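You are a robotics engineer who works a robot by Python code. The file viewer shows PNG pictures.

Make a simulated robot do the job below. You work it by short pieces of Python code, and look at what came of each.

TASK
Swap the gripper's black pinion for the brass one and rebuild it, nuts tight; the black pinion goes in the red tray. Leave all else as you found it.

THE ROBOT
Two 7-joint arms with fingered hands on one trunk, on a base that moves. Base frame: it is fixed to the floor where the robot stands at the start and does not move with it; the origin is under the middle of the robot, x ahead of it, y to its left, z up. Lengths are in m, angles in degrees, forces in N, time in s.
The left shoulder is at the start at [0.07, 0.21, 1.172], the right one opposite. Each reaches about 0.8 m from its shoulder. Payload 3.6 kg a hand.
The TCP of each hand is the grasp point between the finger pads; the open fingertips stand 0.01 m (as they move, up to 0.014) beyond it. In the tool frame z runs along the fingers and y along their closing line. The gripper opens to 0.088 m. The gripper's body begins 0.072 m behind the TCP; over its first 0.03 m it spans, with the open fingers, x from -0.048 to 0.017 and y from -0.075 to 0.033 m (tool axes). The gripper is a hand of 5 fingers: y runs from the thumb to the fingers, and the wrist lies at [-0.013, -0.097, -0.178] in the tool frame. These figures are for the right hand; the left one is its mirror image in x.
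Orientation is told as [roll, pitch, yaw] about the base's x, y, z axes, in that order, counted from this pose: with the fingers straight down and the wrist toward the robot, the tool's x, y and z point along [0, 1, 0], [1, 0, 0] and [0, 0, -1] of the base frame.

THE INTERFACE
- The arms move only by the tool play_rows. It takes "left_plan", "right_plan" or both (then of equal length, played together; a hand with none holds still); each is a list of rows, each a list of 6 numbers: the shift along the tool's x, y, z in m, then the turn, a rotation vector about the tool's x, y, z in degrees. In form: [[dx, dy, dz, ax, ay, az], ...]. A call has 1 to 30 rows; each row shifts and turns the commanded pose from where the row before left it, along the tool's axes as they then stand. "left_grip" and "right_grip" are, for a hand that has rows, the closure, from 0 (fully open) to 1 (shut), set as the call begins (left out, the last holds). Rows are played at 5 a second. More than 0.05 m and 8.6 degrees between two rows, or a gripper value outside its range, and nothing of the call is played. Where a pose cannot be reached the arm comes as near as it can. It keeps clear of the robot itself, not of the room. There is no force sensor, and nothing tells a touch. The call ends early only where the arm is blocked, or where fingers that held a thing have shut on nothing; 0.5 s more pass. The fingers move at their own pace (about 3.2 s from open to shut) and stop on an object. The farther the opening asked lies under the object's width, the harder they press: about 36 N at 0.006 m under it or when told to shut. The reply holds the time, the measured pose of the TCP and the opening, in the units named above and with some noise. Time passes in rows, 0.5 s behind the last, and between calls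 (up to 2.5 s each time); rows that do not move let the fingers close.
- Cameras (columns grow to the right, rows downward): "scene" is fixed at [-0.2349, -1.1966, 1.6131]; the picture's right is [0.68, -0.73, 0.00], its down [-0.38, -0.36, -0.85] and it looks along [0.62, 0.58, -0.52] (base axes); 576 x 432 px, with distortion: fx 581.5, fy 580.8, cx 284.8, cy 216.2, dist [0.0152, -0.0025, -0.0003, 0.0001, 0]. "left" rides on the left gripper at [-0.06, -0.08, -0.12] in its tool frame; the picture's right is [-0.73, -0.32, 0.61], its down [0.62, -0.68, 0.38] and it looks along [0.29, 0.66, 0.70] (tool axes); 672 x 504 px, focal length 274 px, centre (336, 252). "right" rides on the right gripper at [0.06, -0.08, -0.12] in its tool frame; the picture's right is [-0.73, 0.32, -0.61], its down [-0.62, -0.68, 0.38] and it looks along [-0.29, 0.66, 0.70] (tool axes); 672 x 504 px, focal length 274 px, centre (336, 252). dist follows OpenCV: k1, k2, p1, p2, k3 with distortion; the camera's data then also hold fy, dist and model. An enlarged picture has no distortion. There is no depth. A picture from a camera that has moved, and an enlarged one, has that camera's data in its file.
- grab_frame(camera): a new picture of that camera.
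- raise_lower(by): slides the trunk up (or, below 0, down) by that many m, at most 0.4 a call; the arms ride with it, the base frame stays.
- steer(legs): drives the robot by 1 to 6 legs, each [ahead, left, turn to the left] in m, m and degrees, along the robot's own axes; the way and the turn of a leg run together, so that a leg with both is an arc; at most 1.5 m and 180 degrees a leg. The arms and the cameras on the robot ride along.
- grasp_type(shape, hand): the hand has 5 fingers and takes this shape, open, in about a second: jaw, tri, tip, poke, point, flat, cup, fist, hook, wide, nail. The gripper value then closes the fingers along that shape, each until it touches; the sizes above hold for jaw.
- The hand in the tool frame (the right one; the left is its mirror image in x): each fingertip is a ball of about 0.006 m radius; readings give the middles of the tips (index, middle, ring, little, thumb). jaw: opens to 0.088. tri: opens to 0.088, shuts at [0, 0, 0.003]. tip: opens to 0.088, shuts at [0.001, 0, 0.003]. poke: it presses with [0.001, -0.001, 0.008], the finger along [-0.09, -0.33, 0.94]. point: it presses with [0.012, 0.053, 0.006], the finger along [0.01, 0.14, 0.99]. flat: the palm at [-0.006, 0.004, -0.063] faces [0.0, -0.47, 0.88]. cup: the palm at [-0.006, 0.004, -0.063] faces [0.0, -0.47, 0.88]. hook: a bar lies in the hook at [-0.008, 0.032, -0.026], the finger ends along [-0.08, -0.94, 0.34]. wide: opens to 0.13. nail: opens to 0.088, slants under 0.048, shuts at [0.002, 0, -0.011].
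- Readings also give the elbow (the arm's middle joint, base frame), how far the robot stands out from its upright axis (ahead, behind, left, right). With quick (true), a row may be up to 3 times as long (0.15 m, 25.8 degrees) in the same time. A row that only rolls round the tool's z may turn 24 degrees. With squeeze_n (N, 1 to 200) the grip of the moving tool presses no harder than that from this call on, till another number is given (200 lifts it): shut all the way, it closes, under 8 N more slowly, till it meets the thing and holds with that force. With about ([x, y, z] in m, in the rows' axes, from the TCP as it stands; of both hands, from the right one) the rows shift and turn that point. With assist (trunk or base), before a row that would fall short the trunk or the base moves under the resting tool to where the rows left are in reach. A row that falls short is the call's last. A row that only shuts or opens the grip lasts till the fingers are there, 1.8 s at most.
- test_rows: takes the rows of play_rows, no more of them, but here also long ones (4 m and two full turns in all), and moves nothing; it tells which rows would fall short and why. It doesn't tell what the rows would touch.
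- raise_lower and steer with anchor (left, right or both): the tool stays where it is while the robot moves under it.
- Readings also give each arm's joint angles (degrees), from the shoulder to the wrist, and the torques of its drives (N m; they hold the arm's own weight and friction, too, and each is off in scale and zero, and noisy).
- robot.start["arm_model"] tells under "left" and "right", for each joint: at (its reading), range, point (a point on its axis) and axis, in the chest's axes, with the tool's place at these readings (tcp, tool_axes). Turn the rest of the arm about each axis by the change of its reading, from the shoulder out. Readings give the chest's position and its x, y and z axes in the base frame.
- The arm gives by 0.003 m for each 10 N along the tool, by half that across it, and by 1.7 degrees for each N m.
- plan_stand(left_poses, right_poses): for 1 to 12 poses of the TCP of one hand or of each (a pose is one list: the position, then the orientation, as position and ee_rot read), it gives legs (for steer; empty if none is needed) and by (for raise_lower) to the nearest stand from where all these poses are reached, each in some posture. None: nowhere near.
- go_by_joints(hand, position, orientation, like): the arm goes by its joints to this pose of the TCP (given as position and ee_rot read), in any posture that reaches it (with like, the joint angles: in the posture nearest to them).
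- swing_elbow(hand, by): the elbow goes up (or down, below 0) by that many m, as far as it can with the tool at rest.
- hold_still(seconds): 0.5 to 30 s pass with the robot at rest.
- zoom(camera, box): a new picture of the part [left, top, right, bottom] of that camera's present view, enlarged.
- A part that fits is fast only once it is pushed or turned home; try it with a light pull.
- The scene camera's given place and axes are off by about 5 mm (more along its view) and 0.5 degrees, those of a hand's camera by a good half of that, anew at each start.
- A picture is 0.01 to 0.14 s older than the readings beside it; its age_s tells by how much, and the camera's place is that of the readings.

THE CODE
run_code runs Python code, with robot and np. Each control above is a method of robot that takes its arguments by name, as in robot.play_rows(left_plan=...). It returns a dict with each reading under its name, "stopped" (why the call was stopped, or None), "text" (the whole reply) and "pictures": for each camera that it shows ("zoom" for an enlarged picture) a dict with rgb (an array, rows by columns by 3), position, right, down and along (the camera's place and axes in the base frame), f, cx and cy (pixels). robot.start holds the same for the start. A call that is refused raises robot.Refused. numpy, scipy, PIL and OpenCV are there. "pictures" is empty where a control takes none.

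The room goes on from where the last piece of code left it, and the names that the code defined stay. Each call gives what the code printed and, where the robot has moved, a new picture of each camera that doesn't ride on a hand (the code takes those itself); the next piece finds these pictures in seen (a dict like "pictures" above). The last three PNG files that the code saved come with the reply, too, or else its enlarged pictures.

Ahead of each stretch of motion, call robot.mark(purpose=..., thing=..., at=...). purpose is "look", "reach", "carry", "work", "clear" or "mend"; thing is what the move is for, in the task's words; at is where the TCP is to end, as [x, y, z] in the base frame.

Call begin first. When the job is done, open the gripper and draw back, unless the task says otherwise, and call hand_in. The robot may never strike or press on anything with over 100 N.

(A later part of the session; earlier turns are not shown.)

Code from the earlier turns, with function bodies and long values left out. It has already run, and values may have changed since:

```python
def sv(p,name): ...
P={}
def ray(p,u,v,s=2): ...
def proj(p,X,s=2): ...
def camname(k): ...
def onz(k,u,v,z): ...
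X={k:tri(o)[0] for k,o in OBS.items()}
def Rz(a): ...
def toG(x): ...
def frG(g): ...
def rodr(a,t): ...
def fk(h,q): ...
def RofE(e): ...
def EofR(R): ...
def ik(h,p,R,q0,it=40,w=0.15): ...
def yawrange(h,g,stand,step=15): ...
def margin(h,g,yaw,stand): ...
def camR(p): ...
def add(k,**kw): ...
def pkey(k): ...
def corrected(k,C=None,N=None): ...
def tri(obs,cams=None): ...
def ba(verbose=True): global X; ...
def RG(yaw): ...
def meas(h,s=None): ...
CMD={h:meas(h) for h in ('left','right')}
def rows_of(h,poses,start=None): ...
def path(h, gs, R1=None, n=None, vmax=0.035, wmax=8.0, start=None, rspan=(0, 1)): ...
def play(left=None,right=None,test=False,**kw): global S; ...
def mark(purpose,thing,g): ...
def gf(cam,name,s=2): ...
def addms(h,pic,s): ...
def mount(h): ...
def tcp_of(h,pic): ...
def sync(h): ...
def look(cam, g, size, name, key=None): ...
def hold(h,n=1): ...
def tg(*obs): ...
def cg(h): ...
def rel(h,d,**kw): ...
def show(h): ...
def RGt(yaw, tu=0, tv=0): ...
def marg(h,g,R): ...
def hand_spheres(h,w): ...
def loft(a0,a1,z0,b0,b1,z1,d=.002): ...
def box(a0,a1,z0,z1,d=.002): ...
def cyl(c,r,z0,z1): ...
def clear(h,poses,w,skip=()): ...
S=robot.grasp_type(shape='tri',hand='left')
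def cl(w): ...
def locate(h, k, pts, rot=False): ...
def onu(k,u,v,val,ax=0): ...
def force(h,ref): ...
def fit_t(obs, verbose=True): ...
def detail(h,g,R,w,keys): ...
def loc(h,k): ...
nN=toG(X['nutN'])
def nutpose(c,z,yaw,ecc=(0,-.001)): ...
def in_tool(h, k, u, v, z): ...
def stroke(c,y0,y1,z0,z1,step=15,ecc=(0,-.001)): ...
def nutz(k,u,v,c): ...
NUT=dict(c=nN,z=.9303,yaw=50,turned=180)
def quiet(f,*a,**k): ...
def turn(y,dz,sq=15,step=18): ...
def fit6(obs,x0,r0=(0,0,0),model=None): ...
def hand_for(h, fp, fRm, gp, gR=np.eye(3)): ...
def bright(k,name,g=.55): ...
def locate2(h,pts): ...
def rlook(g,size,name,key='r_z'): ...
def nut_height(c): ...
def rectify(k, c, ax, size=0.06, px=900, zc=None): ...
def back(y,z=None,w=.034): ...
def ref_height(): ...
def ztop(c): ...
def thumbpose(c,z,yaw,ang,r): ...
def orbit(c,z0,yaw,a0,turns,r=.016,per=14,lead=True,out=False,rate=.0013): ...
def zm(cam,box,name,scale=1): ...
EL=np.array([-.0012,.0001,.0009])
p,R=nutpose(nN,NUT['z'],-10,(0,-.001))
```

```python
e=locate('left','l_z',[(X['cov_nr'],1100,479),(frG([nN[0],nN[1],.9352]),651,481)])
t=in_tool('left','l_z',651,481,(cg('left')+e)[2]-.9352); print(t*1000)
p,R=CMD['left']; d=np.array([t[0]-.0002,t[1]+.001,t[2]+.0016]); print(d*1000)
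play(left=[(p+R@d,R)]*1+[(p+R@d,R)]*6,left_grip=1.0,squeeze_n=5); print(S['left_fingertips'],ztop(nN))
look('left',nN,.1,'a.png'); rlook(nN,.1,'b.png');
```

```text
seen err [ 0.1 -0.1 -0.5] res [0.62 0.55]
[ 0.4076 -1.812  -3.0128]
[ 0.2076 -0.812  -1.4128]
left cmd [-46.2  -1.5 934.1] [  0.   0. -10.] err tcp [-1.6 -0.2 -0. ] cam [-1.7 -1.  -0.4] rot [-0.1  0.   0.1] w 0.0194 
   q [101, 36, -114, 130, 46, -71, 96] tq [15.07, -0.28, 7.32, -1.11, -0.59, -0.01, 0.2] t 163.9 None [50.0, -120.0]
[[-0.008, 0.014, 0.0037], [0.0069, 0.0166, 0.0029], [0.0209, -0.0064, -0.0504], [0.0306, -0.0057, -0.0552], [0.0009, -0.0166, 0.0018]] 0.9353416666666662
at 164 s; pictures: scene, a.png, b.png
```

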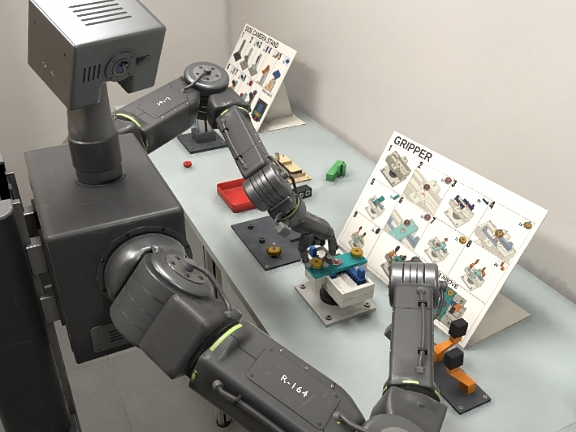

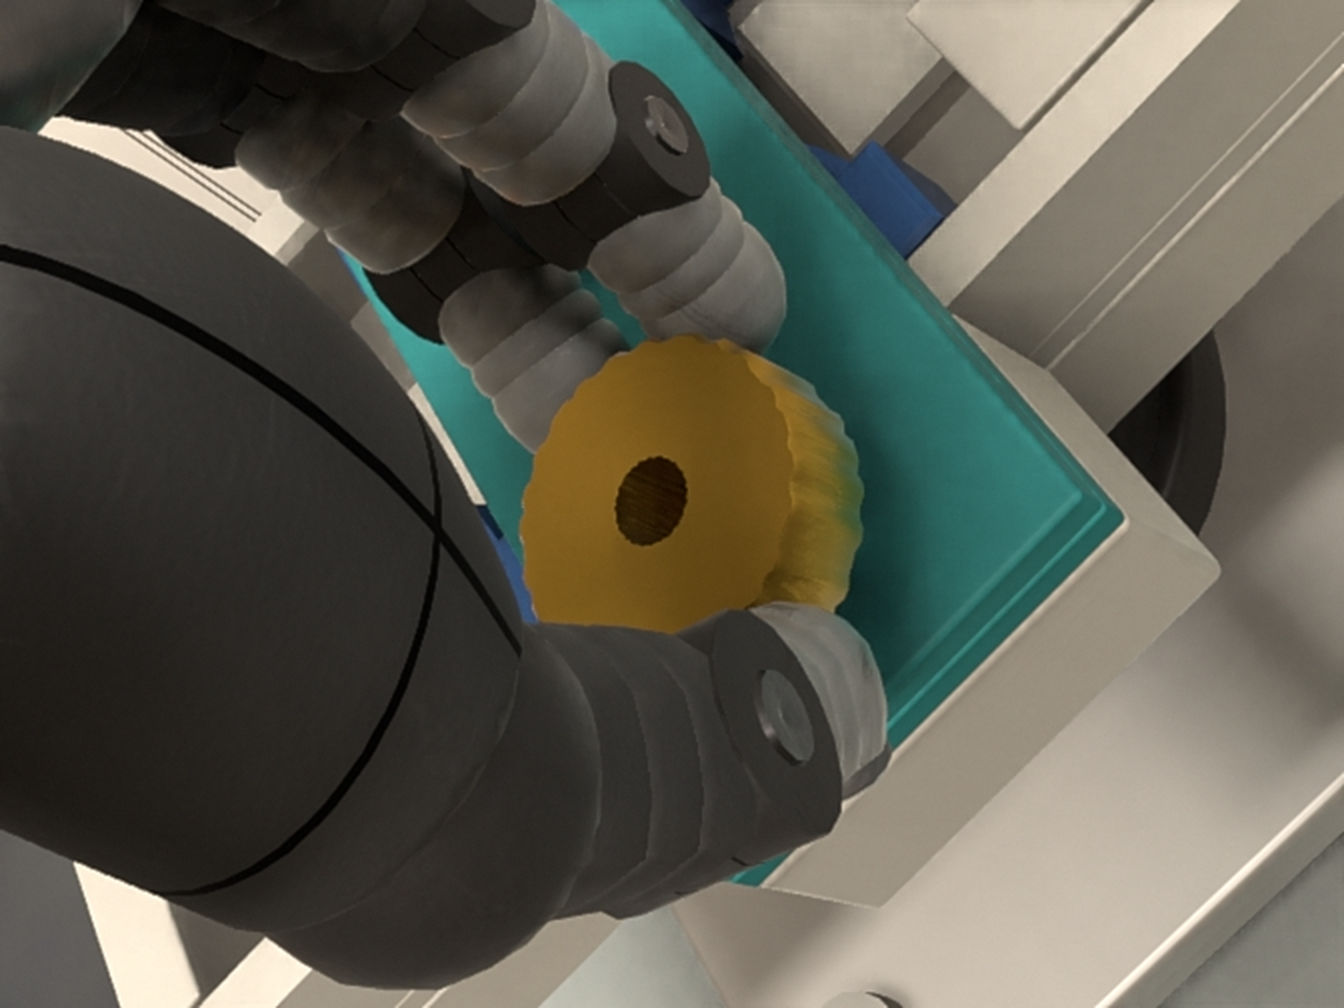

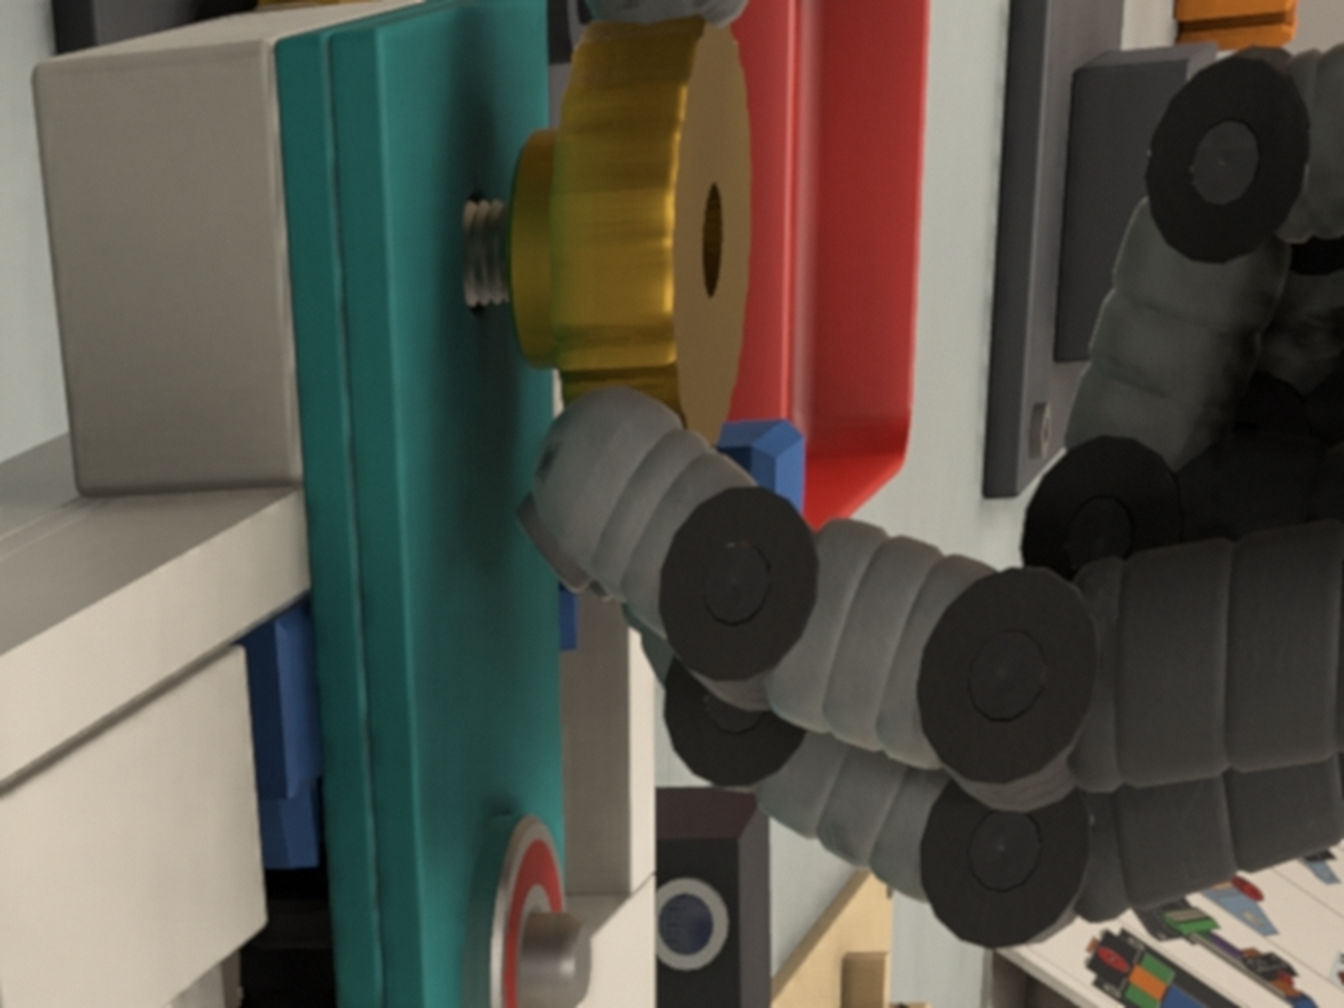

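```python
print(cg('left'), cg('right'))
print(NUT, EL)
show('left'); show('right')
```

```text
[-0.0462 -0.0015  0.9341] [ 0.055 -0.21   0.962]
{'c': array([-0.0477, -0.0016,  0.931 ]), 'z': 0.9336, 'yaw': -10, 'turned': 1404} [-0.0012  0.0001  0.0009]
left cmd [-46.2  -1.5 934.1] [  0.   0. -10.] err tcp [-1.6 -0.2 -0. ] cam [-1.7 -1.  -0.4] rot [-0.1  0.   0.1] w 0.0194 
   q [101, 36, -114, 130, 46, -71, 96] tq [15.07, -0.28, 7.32, -1.11, -0.59, -0.01, 0.2] t 163.9 None [50.0, -120.0]
right cmd [  55. -210.  962.] [-45.  -0.  90.] err tcp [-0.5  1.5 -1.2] cam [-0.9  0.3 -2.9] rot [-0.2  0.   0.2] w 0.0304 
   q [51, 57, -57, 117, 64, -43, -51] tq [10.53, 3.75, 5.44, 1.37, 0.06, 0.56, -0.01] t 163.9 None None
at 164 s; pictures: none, as the robot has not moved
```

```python
gf('scene','a.png'); gf('left','b.png'); gf('right','c.png')
print(list(P.keys()))
print({k:np.round(toG(v)*1000,1).tolist() for k,v in X.items()})
```

```text
['r0', 'r1', 'l0', 's0', 's1', 's2', 'sh_l', 'sh_r', 's_all', 's3', 's4', 'r_all', 'l_all', 'l_base', 's_base', 'l_a', 'r_a', 'l1', 'l2', 'r2', 'l3', 'r3', 'l4', 'l5', 'l6', 'r4', 'l7', 'l_now', 'r_now', 'r_z', 'l_z', 's_now', 's_z', 'r5', 'l8', 's5', 'r6', 'l9', 's6', 'r7', 'r8', 'r9a', 'r9', 'r10', 's10', 'r11', 's11', 'l11', 'r12', 'l12', 's12', 'r13', 's14', 'l14', 'r15', 'l15', 's15', 'r16', 'l16', 'r17', 'l17', 'l18', 'l19', 'r19', 's19', 'l20', 'l21', 'r21', 's21', 'l22', 'r22', 's22', 'r23', 'r24', 's23', 'r25', 's25', 'r26', 'r27', 's27', 'r28', 'r29', 'r30', 's29', 'r31', 'r32', 's31', 's33', 'r34', 's34', 'l_b', 'r35']
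{'mat_nr': [-81.5, 161.3, 826.5], 'mat_nl': [-81.5, 355.0, 826.6], 'mat_fl': [82.2, 355.2, 826.6], 'mat_fr': [82.4, 161.4, 826.7], 'peg1': [-49.6, 328.1, 837.6], 'peg2': [-49.6, 258.1, 837.6], 'bp_top': [-49.6, 190.2, 862.3], 'nutN': [-47.7, -1.6, 931.0], 'shaft': [0.3, -1.5, 923.8], 'cov_nl': [-61.3, 19.2, 916.7], 'cov_nr': [-61.2, -22.5, 916.2], 'cov_fr': [63.4, -19.8, 914.7], 'b_nl': [-45.6, 54.5, 833.5], 'b_nr': [-45.7, -57.4, 833.4], 'h_nl': [-36.5, 83.1, 909.2], 'h_nr': [-36.6, -86.7, 909.0], 'h_fr': [37.3, -86.1, 908.5], 'fL_a': [-31.5, 63.4, 929.9], 'fL_b': [-31.8, 42.9, 930.1], 'fL_c': [-31.3, 43.3, 909.8], 'fR_b': [16.1, -66.7, 929.9], 'fR_c': [16.4, -66.6, 909.3], 'fR_d': [32.3, -66.3, 929.8], 'padL_a': [-12.9, 48.3, 969.8], 'padL_b': [-12.7, 32.7, 969.5], 'padL_c': [13.4, 32.4, 970.0], 'padR_a': [-12.8, -35.6, 969.8], 'padR_b': [-12.8, -51.9, 969.8], 'fp_fl': [97.3, -194.1, 826.6], 'fp_nl': [43.4, -194.2, 826.7], 'fp_fr': [97.5, -347.9, 826.5], 'fp_nr': [43.4, -347.9, 826.7], 't1_b': [75.6, -229.4, 826.0], 't2_b': [75.5, -314.1, 826.1], 't1_c': [76.0, -242.9, 825.8], 't2_c': [75.8, -327.8, 825.9], 'nutF': [48.1, -1.7, 930.8], 'h_fl': [37.4, 83.6, 908.7]}
at 164 s; pictures: a.png, b.png, c.png
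```

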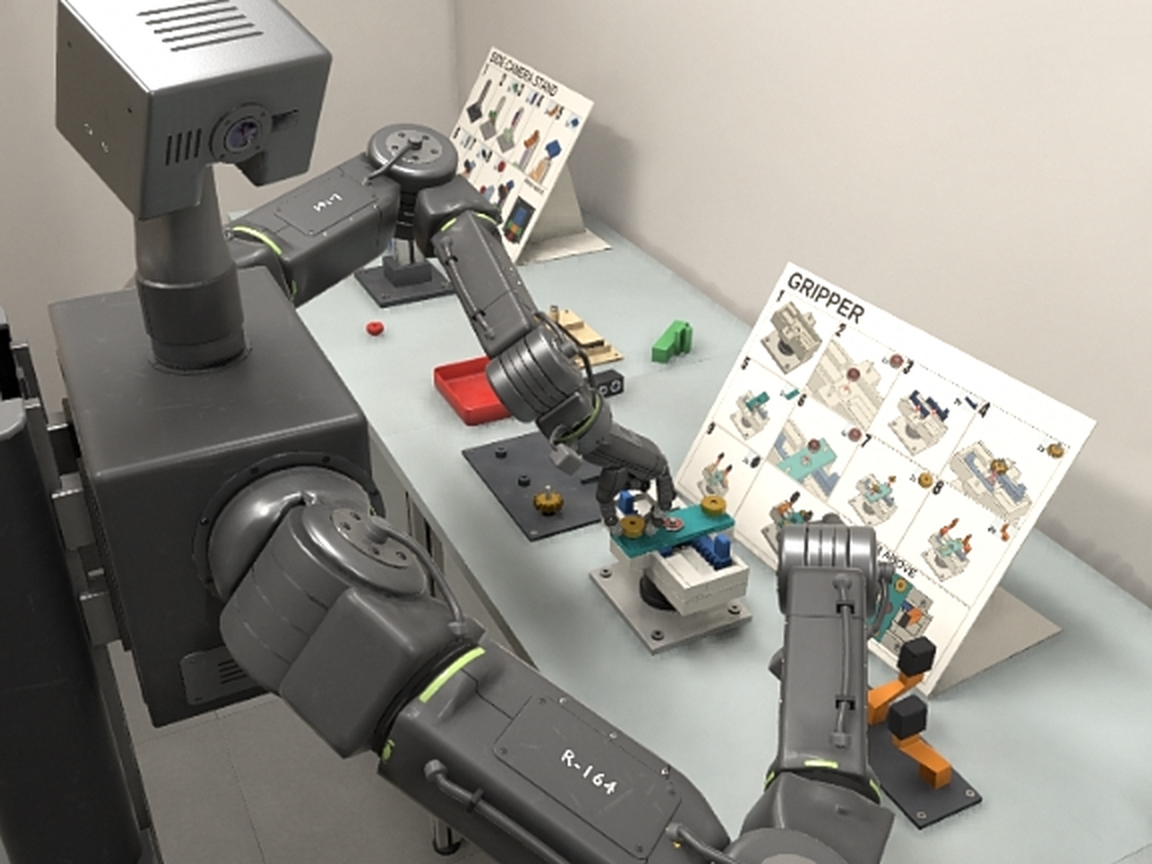

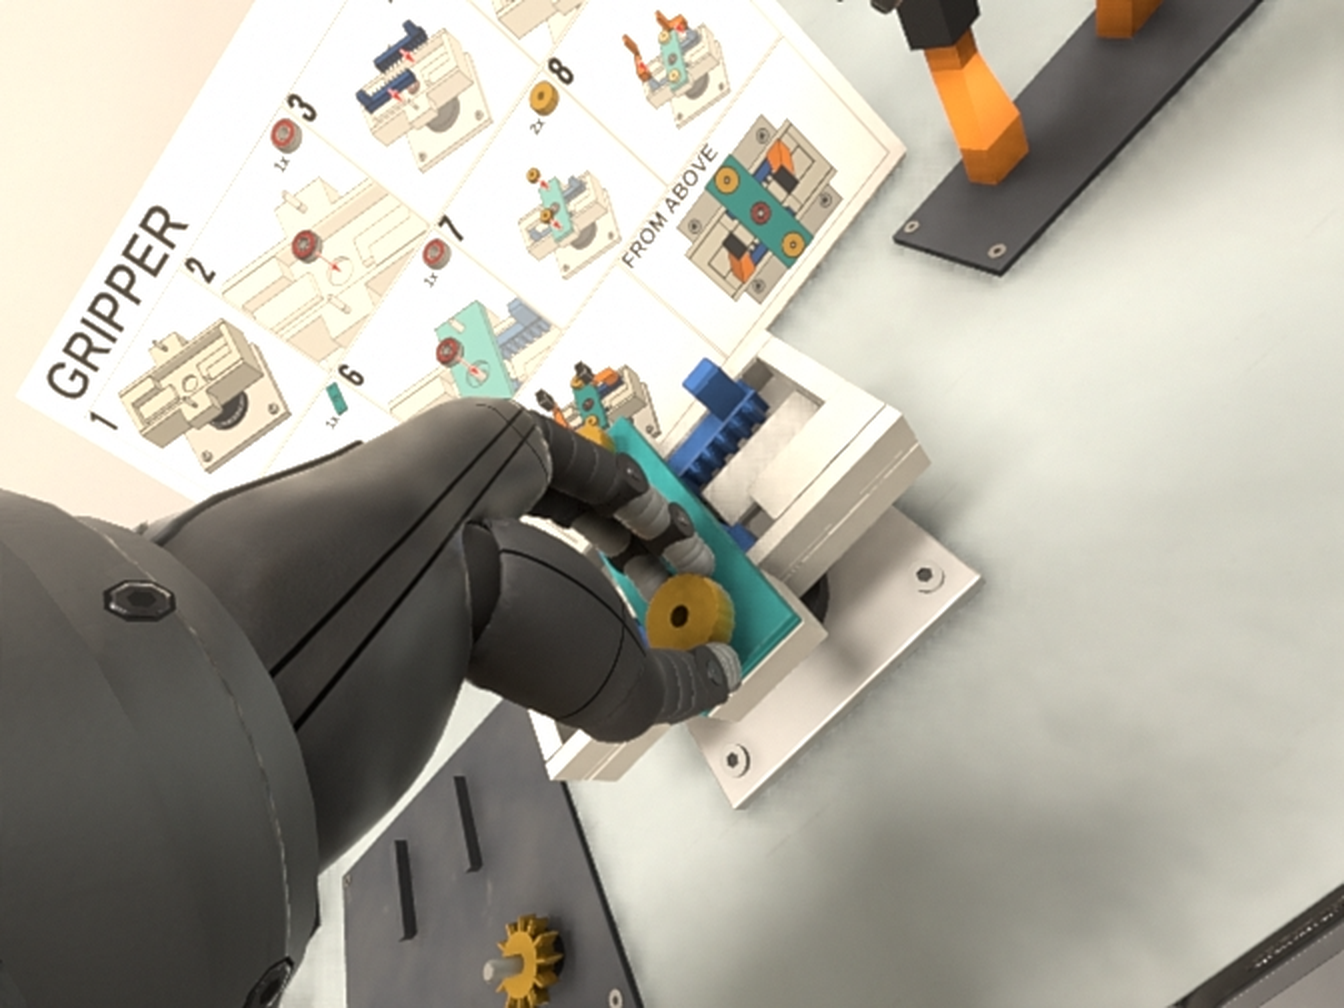

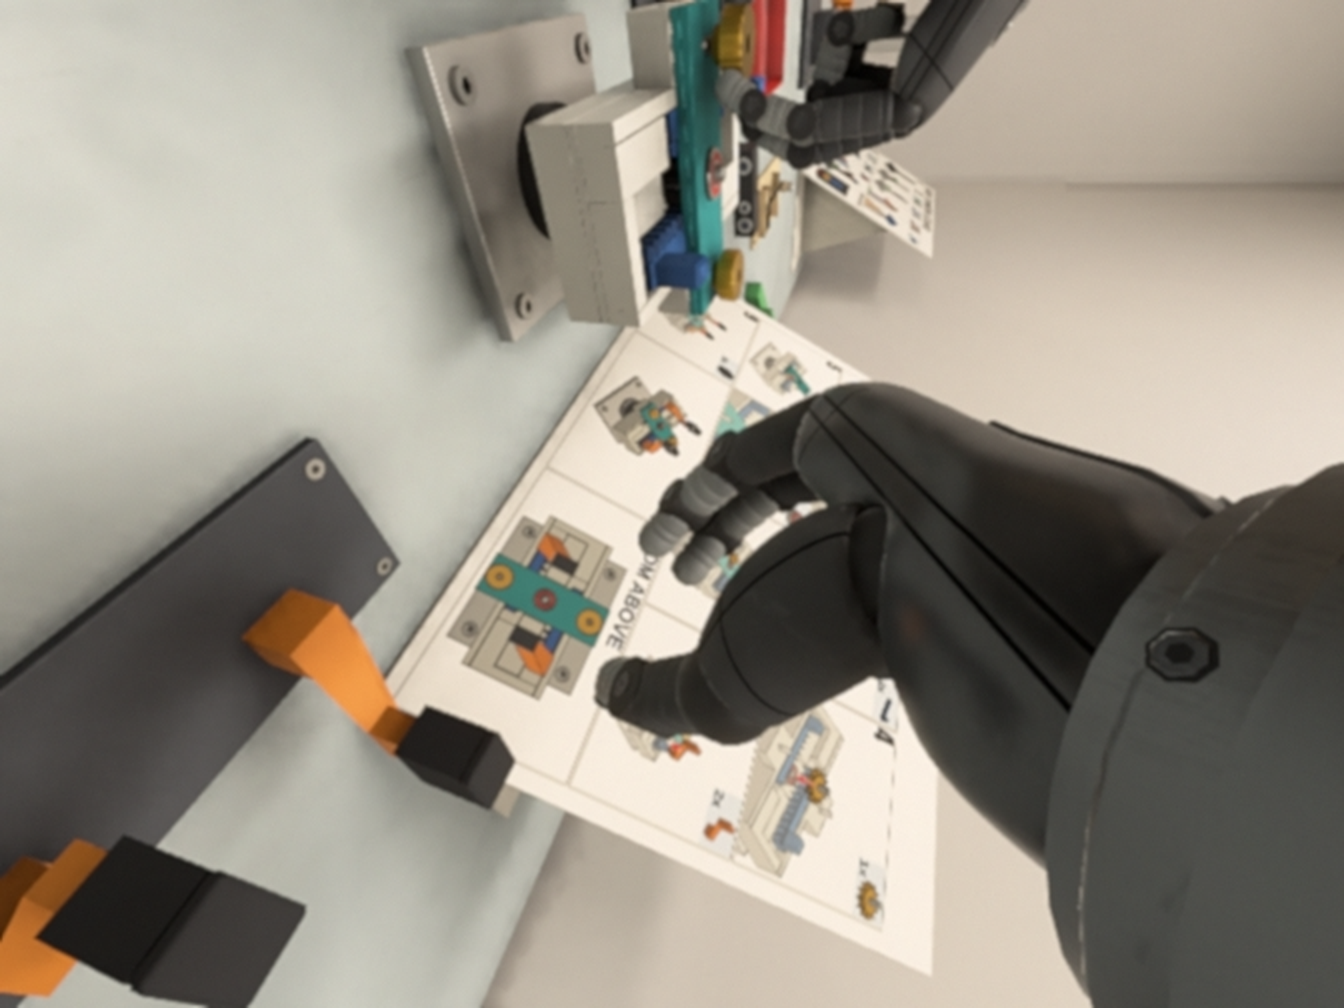

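```python
P['ln0']=zm('left',[290,265,402,349],'a.png',2)
print(marg('left',np.array([-.0496,.328,.85]),RG(-10)), marg('left',np.array([-.0496,.258,.85]),RG(-10)))
mark('carry','near nut',[-.0496,.3281,.848])
g=cg('left')
play(left=[(frG(g+np.array([0,0,d])),CMD['left'][1]) for d in (.002,.005,.009,.014,.018)])
P['ln1']=zm('left',[290,265,402,349],'b.png',2)
rlook(np.array([-.0477,-.0016,.938]),.07,'c.png')
```

```text
(29, [71, 90, -99, 114, 57, -31, 32]) (21, [70, 84, -98, 122, 41, -40, 52])
left cmd [-46.2  -1.5 952.1] [  0.   0. -10.] err tcp [ 0.4 -0.1  0.4] cam [ 0.1 -1.2  0.2] rot [-0.1  0.1  0.1] w 0.0194 
   q [104, 37, -113, 131, 50, -71, 95] tq [16.09, -0.07, 8.2, -1.31, -0.51, 0.04, 0.23] t 165.4 None [50.0, -120.0]
at 165 s; pictures: scene, a.png, b.png, c.png
```

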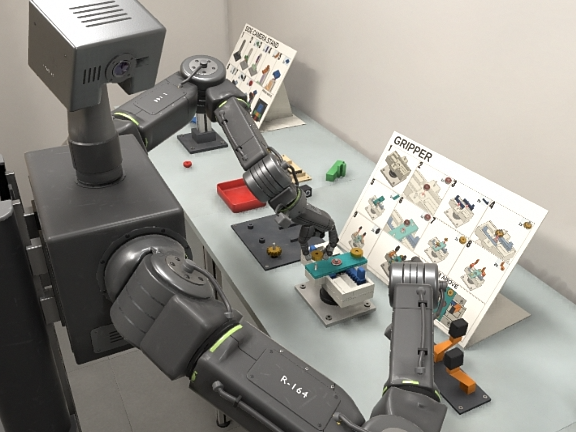

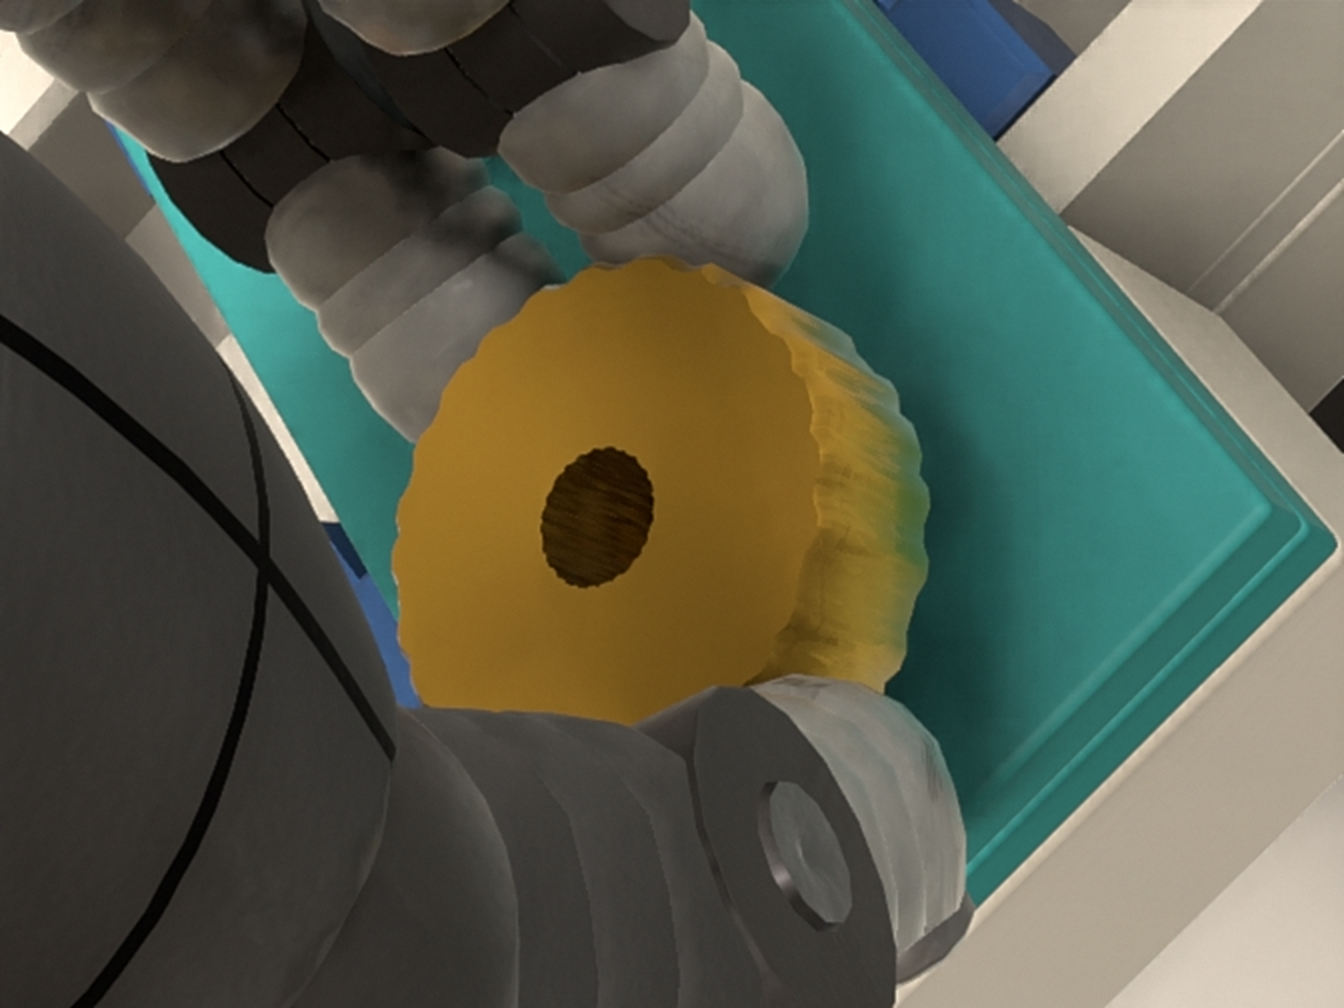

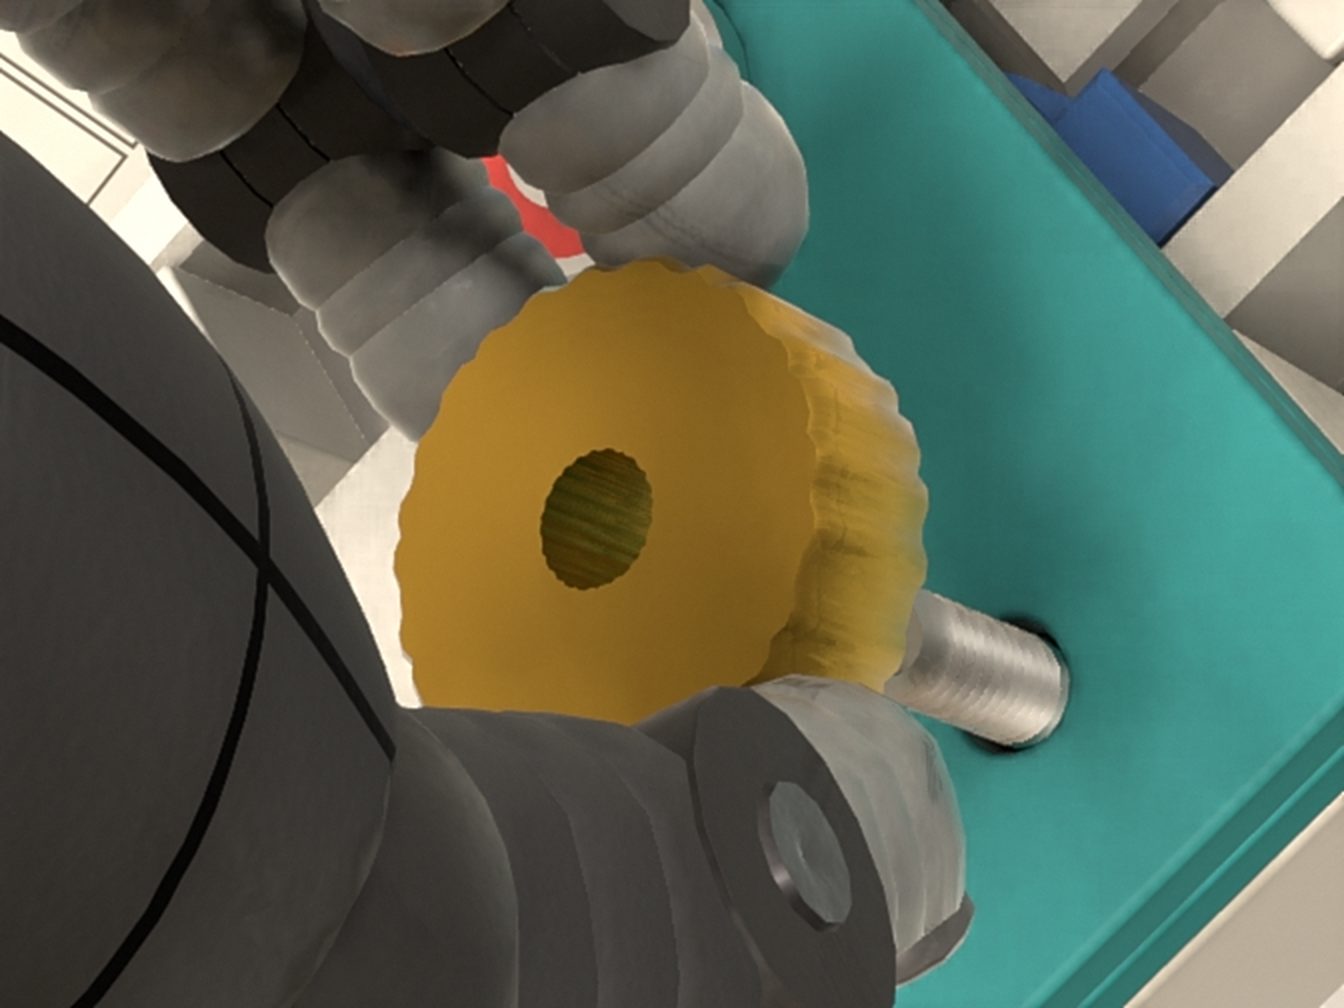

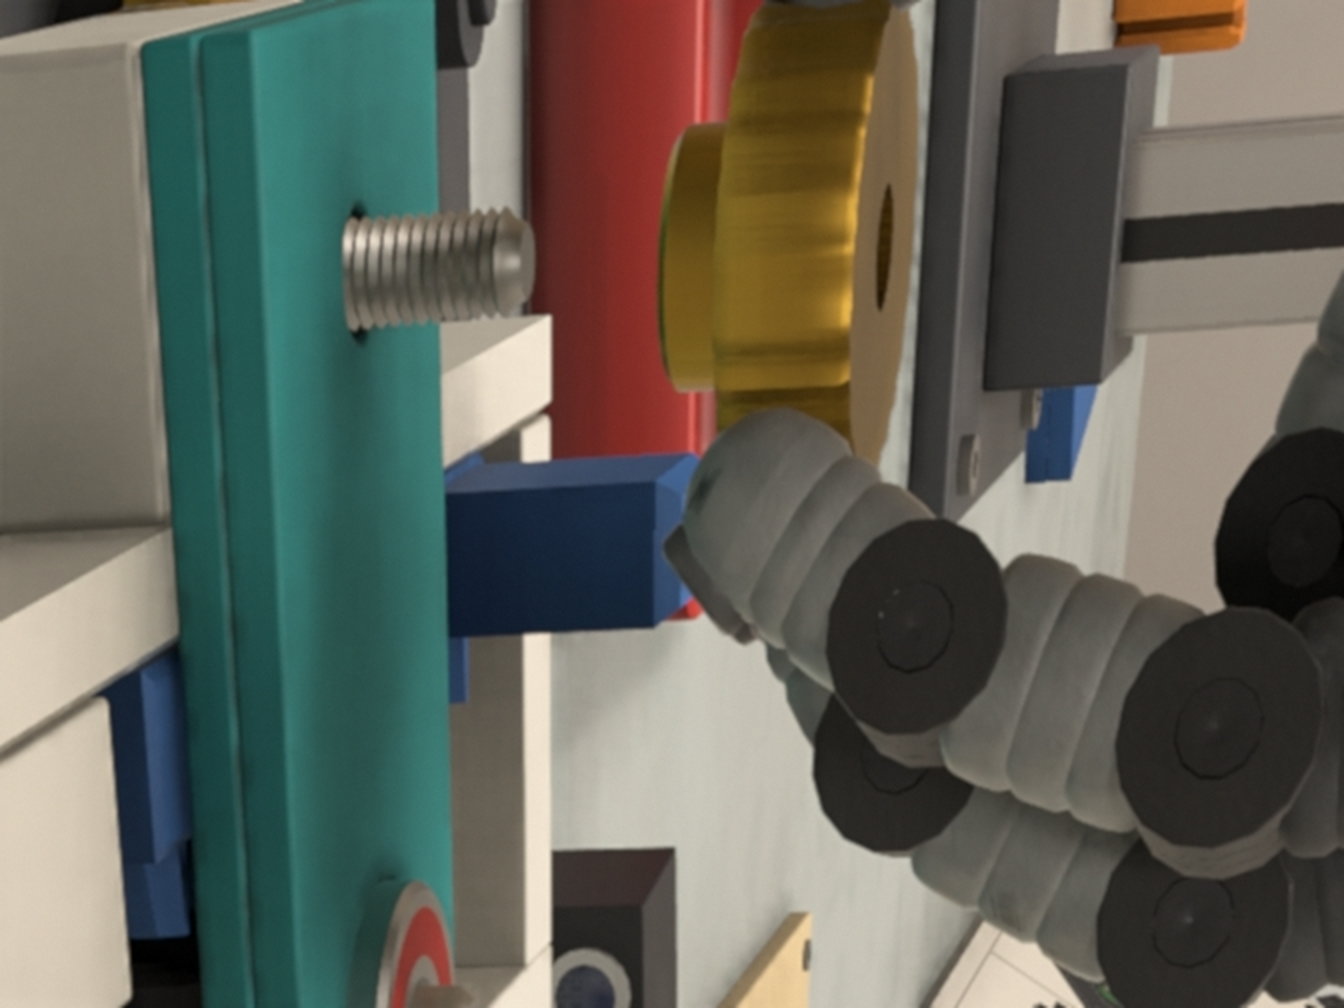

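```python
for z in (-.002,-.001,0): print(np.round(in_tool('left','ln1',596,519,z)*1000,1))
pk1=np.array([-.0496,.3281,.8376]); pk2=np.array([-.0496,.2581,.8376])
pl=path('left',[[-.047,.01,.966],[-.049,.15,.966],[-.049,.328,.93],[-.0488,.3282,.868]],RG(-10),vmax=.035)
print(len(pl)); clear('left',pl,.02)
play(left=pl)
P['l30']=gf('left','a.png')
look('left',pk1+[0,0,.012],.07,'b.png','l31')
look('scene',pk1+[0,0,.012],.2,'c.png')
```

```text
[ 0.2 -1.2 -2. ]
[ 0.7 -0.5 -1. ]
[1.2 0.1 0. ]
13
18:nutN/index0 25:tenons/middle0 26:tenons/index0 39:tenons/index0 59:house/index0 81:house/index0 107:house/index0 113:table/index0 105:table/middle0 91:table/middle0 69:table/middle0 44:table/middle0 31:table/index0
left cmd [-48.8 328.2 868. ] [  0.   0. -10.] err tcp [-2.3  1.2  0.4] cam [-1.  -0.6  0.9] rot [-0.2  0.1  0. ] w 0.0194 
   q [99, 92, -123, 116, 61, -34, 28] tq [6.46, -2.04, 8.25, -0.18, -0.28, 0.62, 0.26] t 169.4 None [10.0, -90.0]
at 169 s; pictures: scene, a.png, b.png, c.png
```

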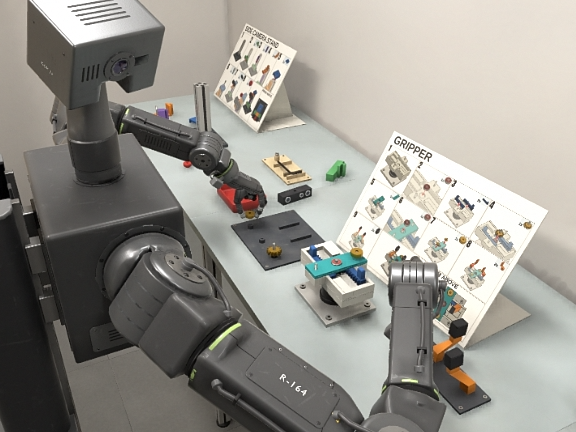

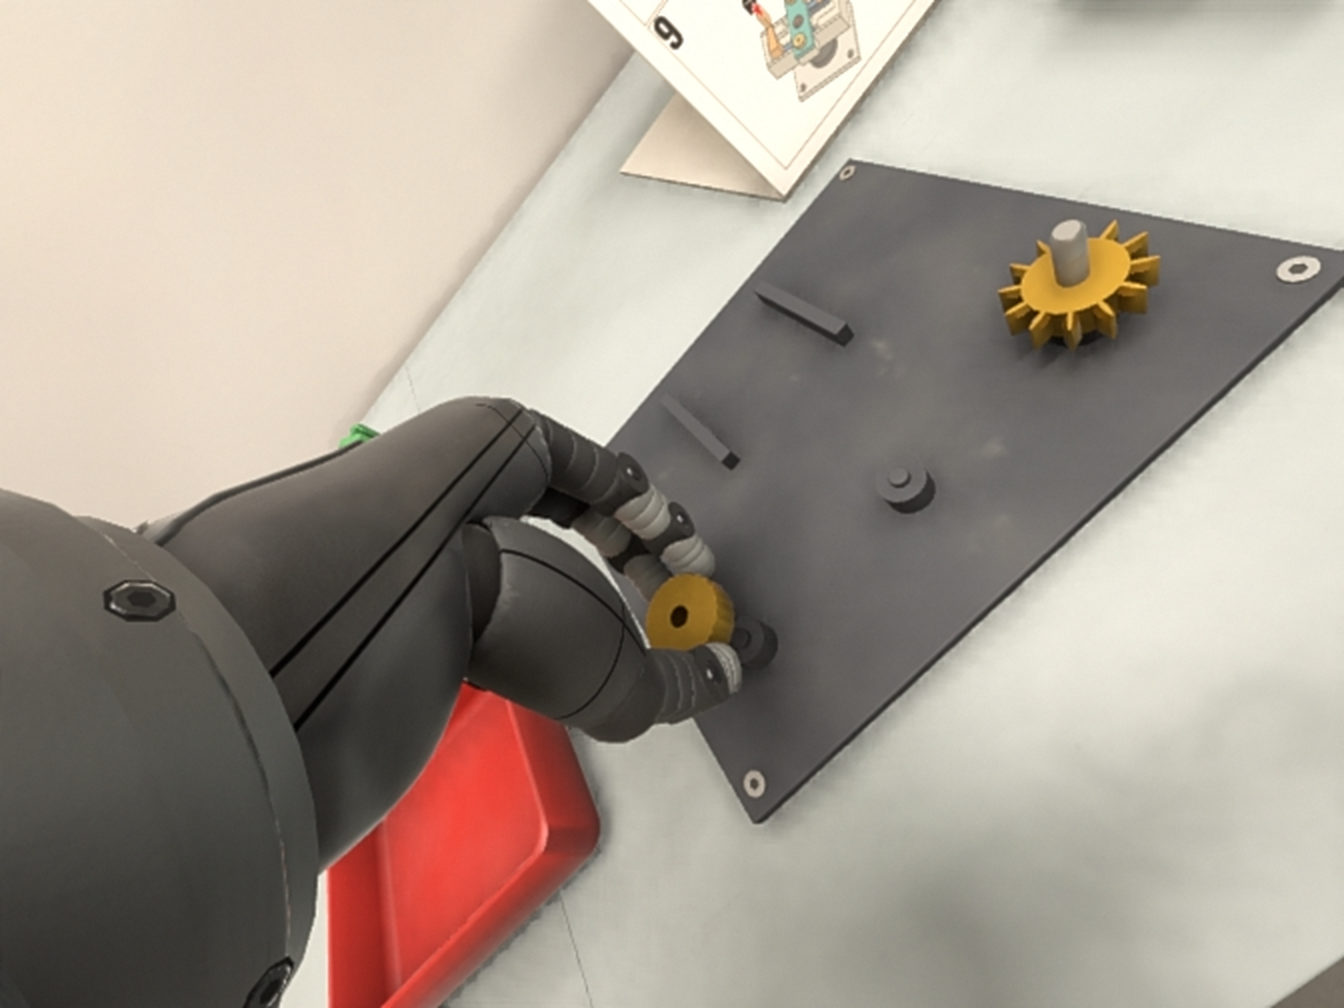

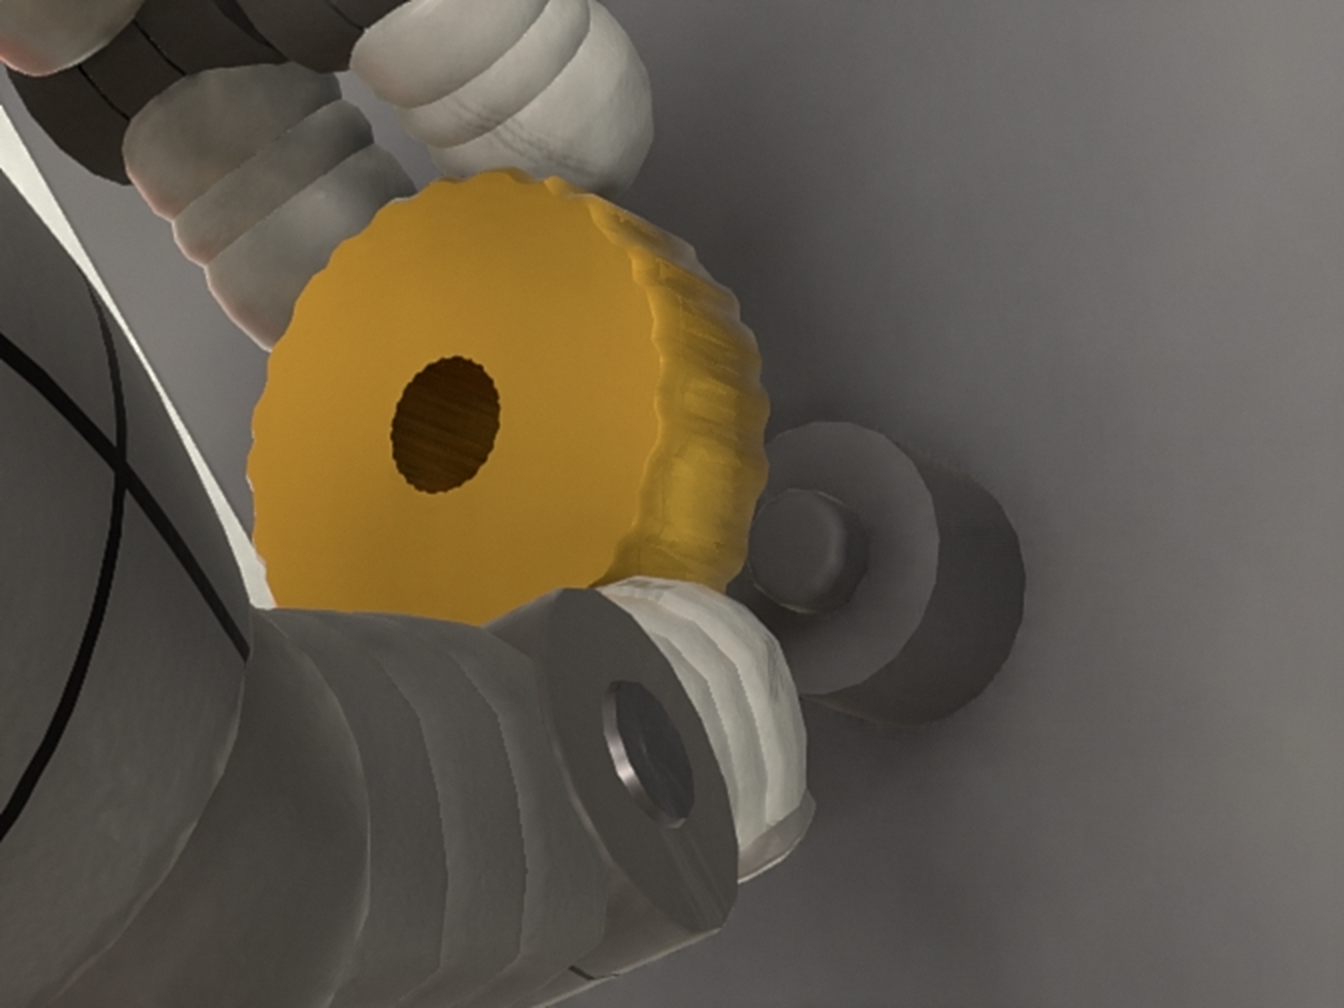

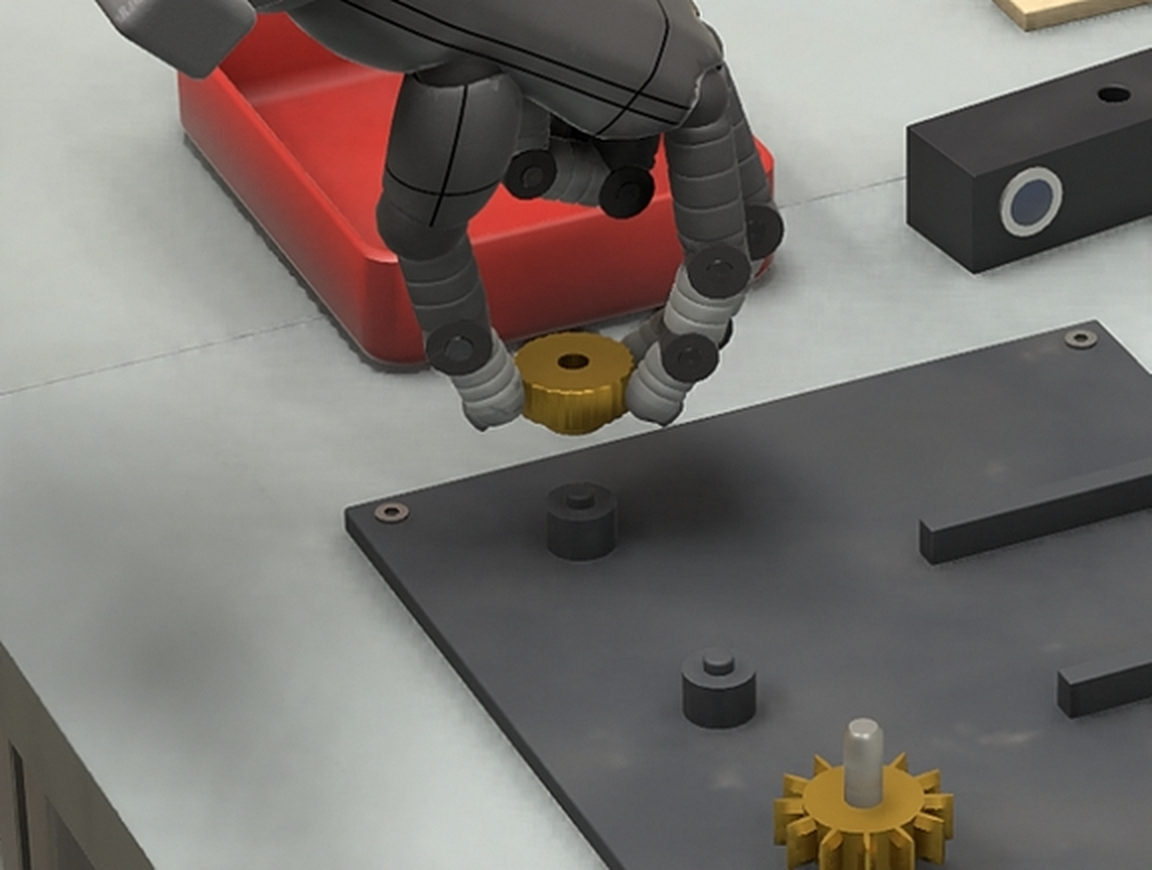

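```python
def relpos(B,obs):
    # B: known point (G); obs: [(key,(uA,vA),(uB,vB))]; gives A-B in G, each camera shifted so that B fits
    M=np.zeros((3,3));b=np.zeros(3);L=[]
    for k,a,bb in obs:
        c=corrected(k); o,d=ray(c,*bb); x=frG(B); o2=x-d*((x-o)@d); _,da=ray(c,*a)
        Q=np.eye(3)-np.outer(da,da); M+=Q; b+=Q@o2; L.append((Q,o2))
    x=np.linalg.solve(M,b); r=toG(x)-B
    print('rel',np.round(r*1000,2),'res',np.round([np.linalg.norm(Q@(x-o))*1000 for Q,o in L],2)); return r
r=relpos(pk1,[('l31',(445,424),(793,543)),('s_z',(573,361),(581,493))])
for px,z in (((445,424),-.001),((793,543),.0308),((829,557),.0335),((920,592),.042)): print(np.round(in_tool('left','l31',*px,z)*1000,1))
e=locate('left','l30',[(X['mat_nl'],754,783),(X['mat_nr'],1298,268),(X['mat_fr'],847,172),(X['peg2'],899,475),(X['bp_top'],1068,231)])
print([np.round(onu('l30',*p,.832,2)*1000,1) for p in ((757,289),(844,326),(666,398),(728,455))])
```

```text
rel [-0.73  0.72 31.98] res [0.09 0.09]
[ 0.7 -0.4 -1. ]
[ 0.2  0.5 30.8]
[-0.3 -0.  33.5]
[-1.  -0.7 42. ]
seen err [-1.3 -0.1  1. ] res [0.1  0.21 0.17 0.18 0.29]
[array([ 69.7, 227.3, 832. ]), array([ 14.2, 224.4, 832. ]), array([ 68.2, 290.3, 832. ]), array([ 13.9, 289.3, 832. ])]
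at 169 s; pictures: none, as the robot has not moved
```

```python
g=cg('left')+np.array([.00075,-.00065,0])
play(left=[(frG(g-np.array([0,0,d])),CMD['left'][1]) for d in (.003,.009,.014,.017,.019,.0205)])
P['ln2']=zm('left',[290,265,402,349],'a.png',2)
look('scene',pk1+[0,0,.012],.2,'c.png')
```

```text
left cmd [-48.1 327.6 847.5] [  0.   0. -10.] err tcp [-1.  -0.5  0.9] cam [-1.6 -1.1  0.3] rot [-0.2  0.1  0.1] w 0.0201 
   q [97, 89, -125, 114, 57, -30, 32] tq [6.21, -1.64, 7.81, -0.06, -0.35, 0.72, 0.32] t 171.0 None [0.0, -110.0]
at 171 s; pictures: scene, a.png, c.png
```

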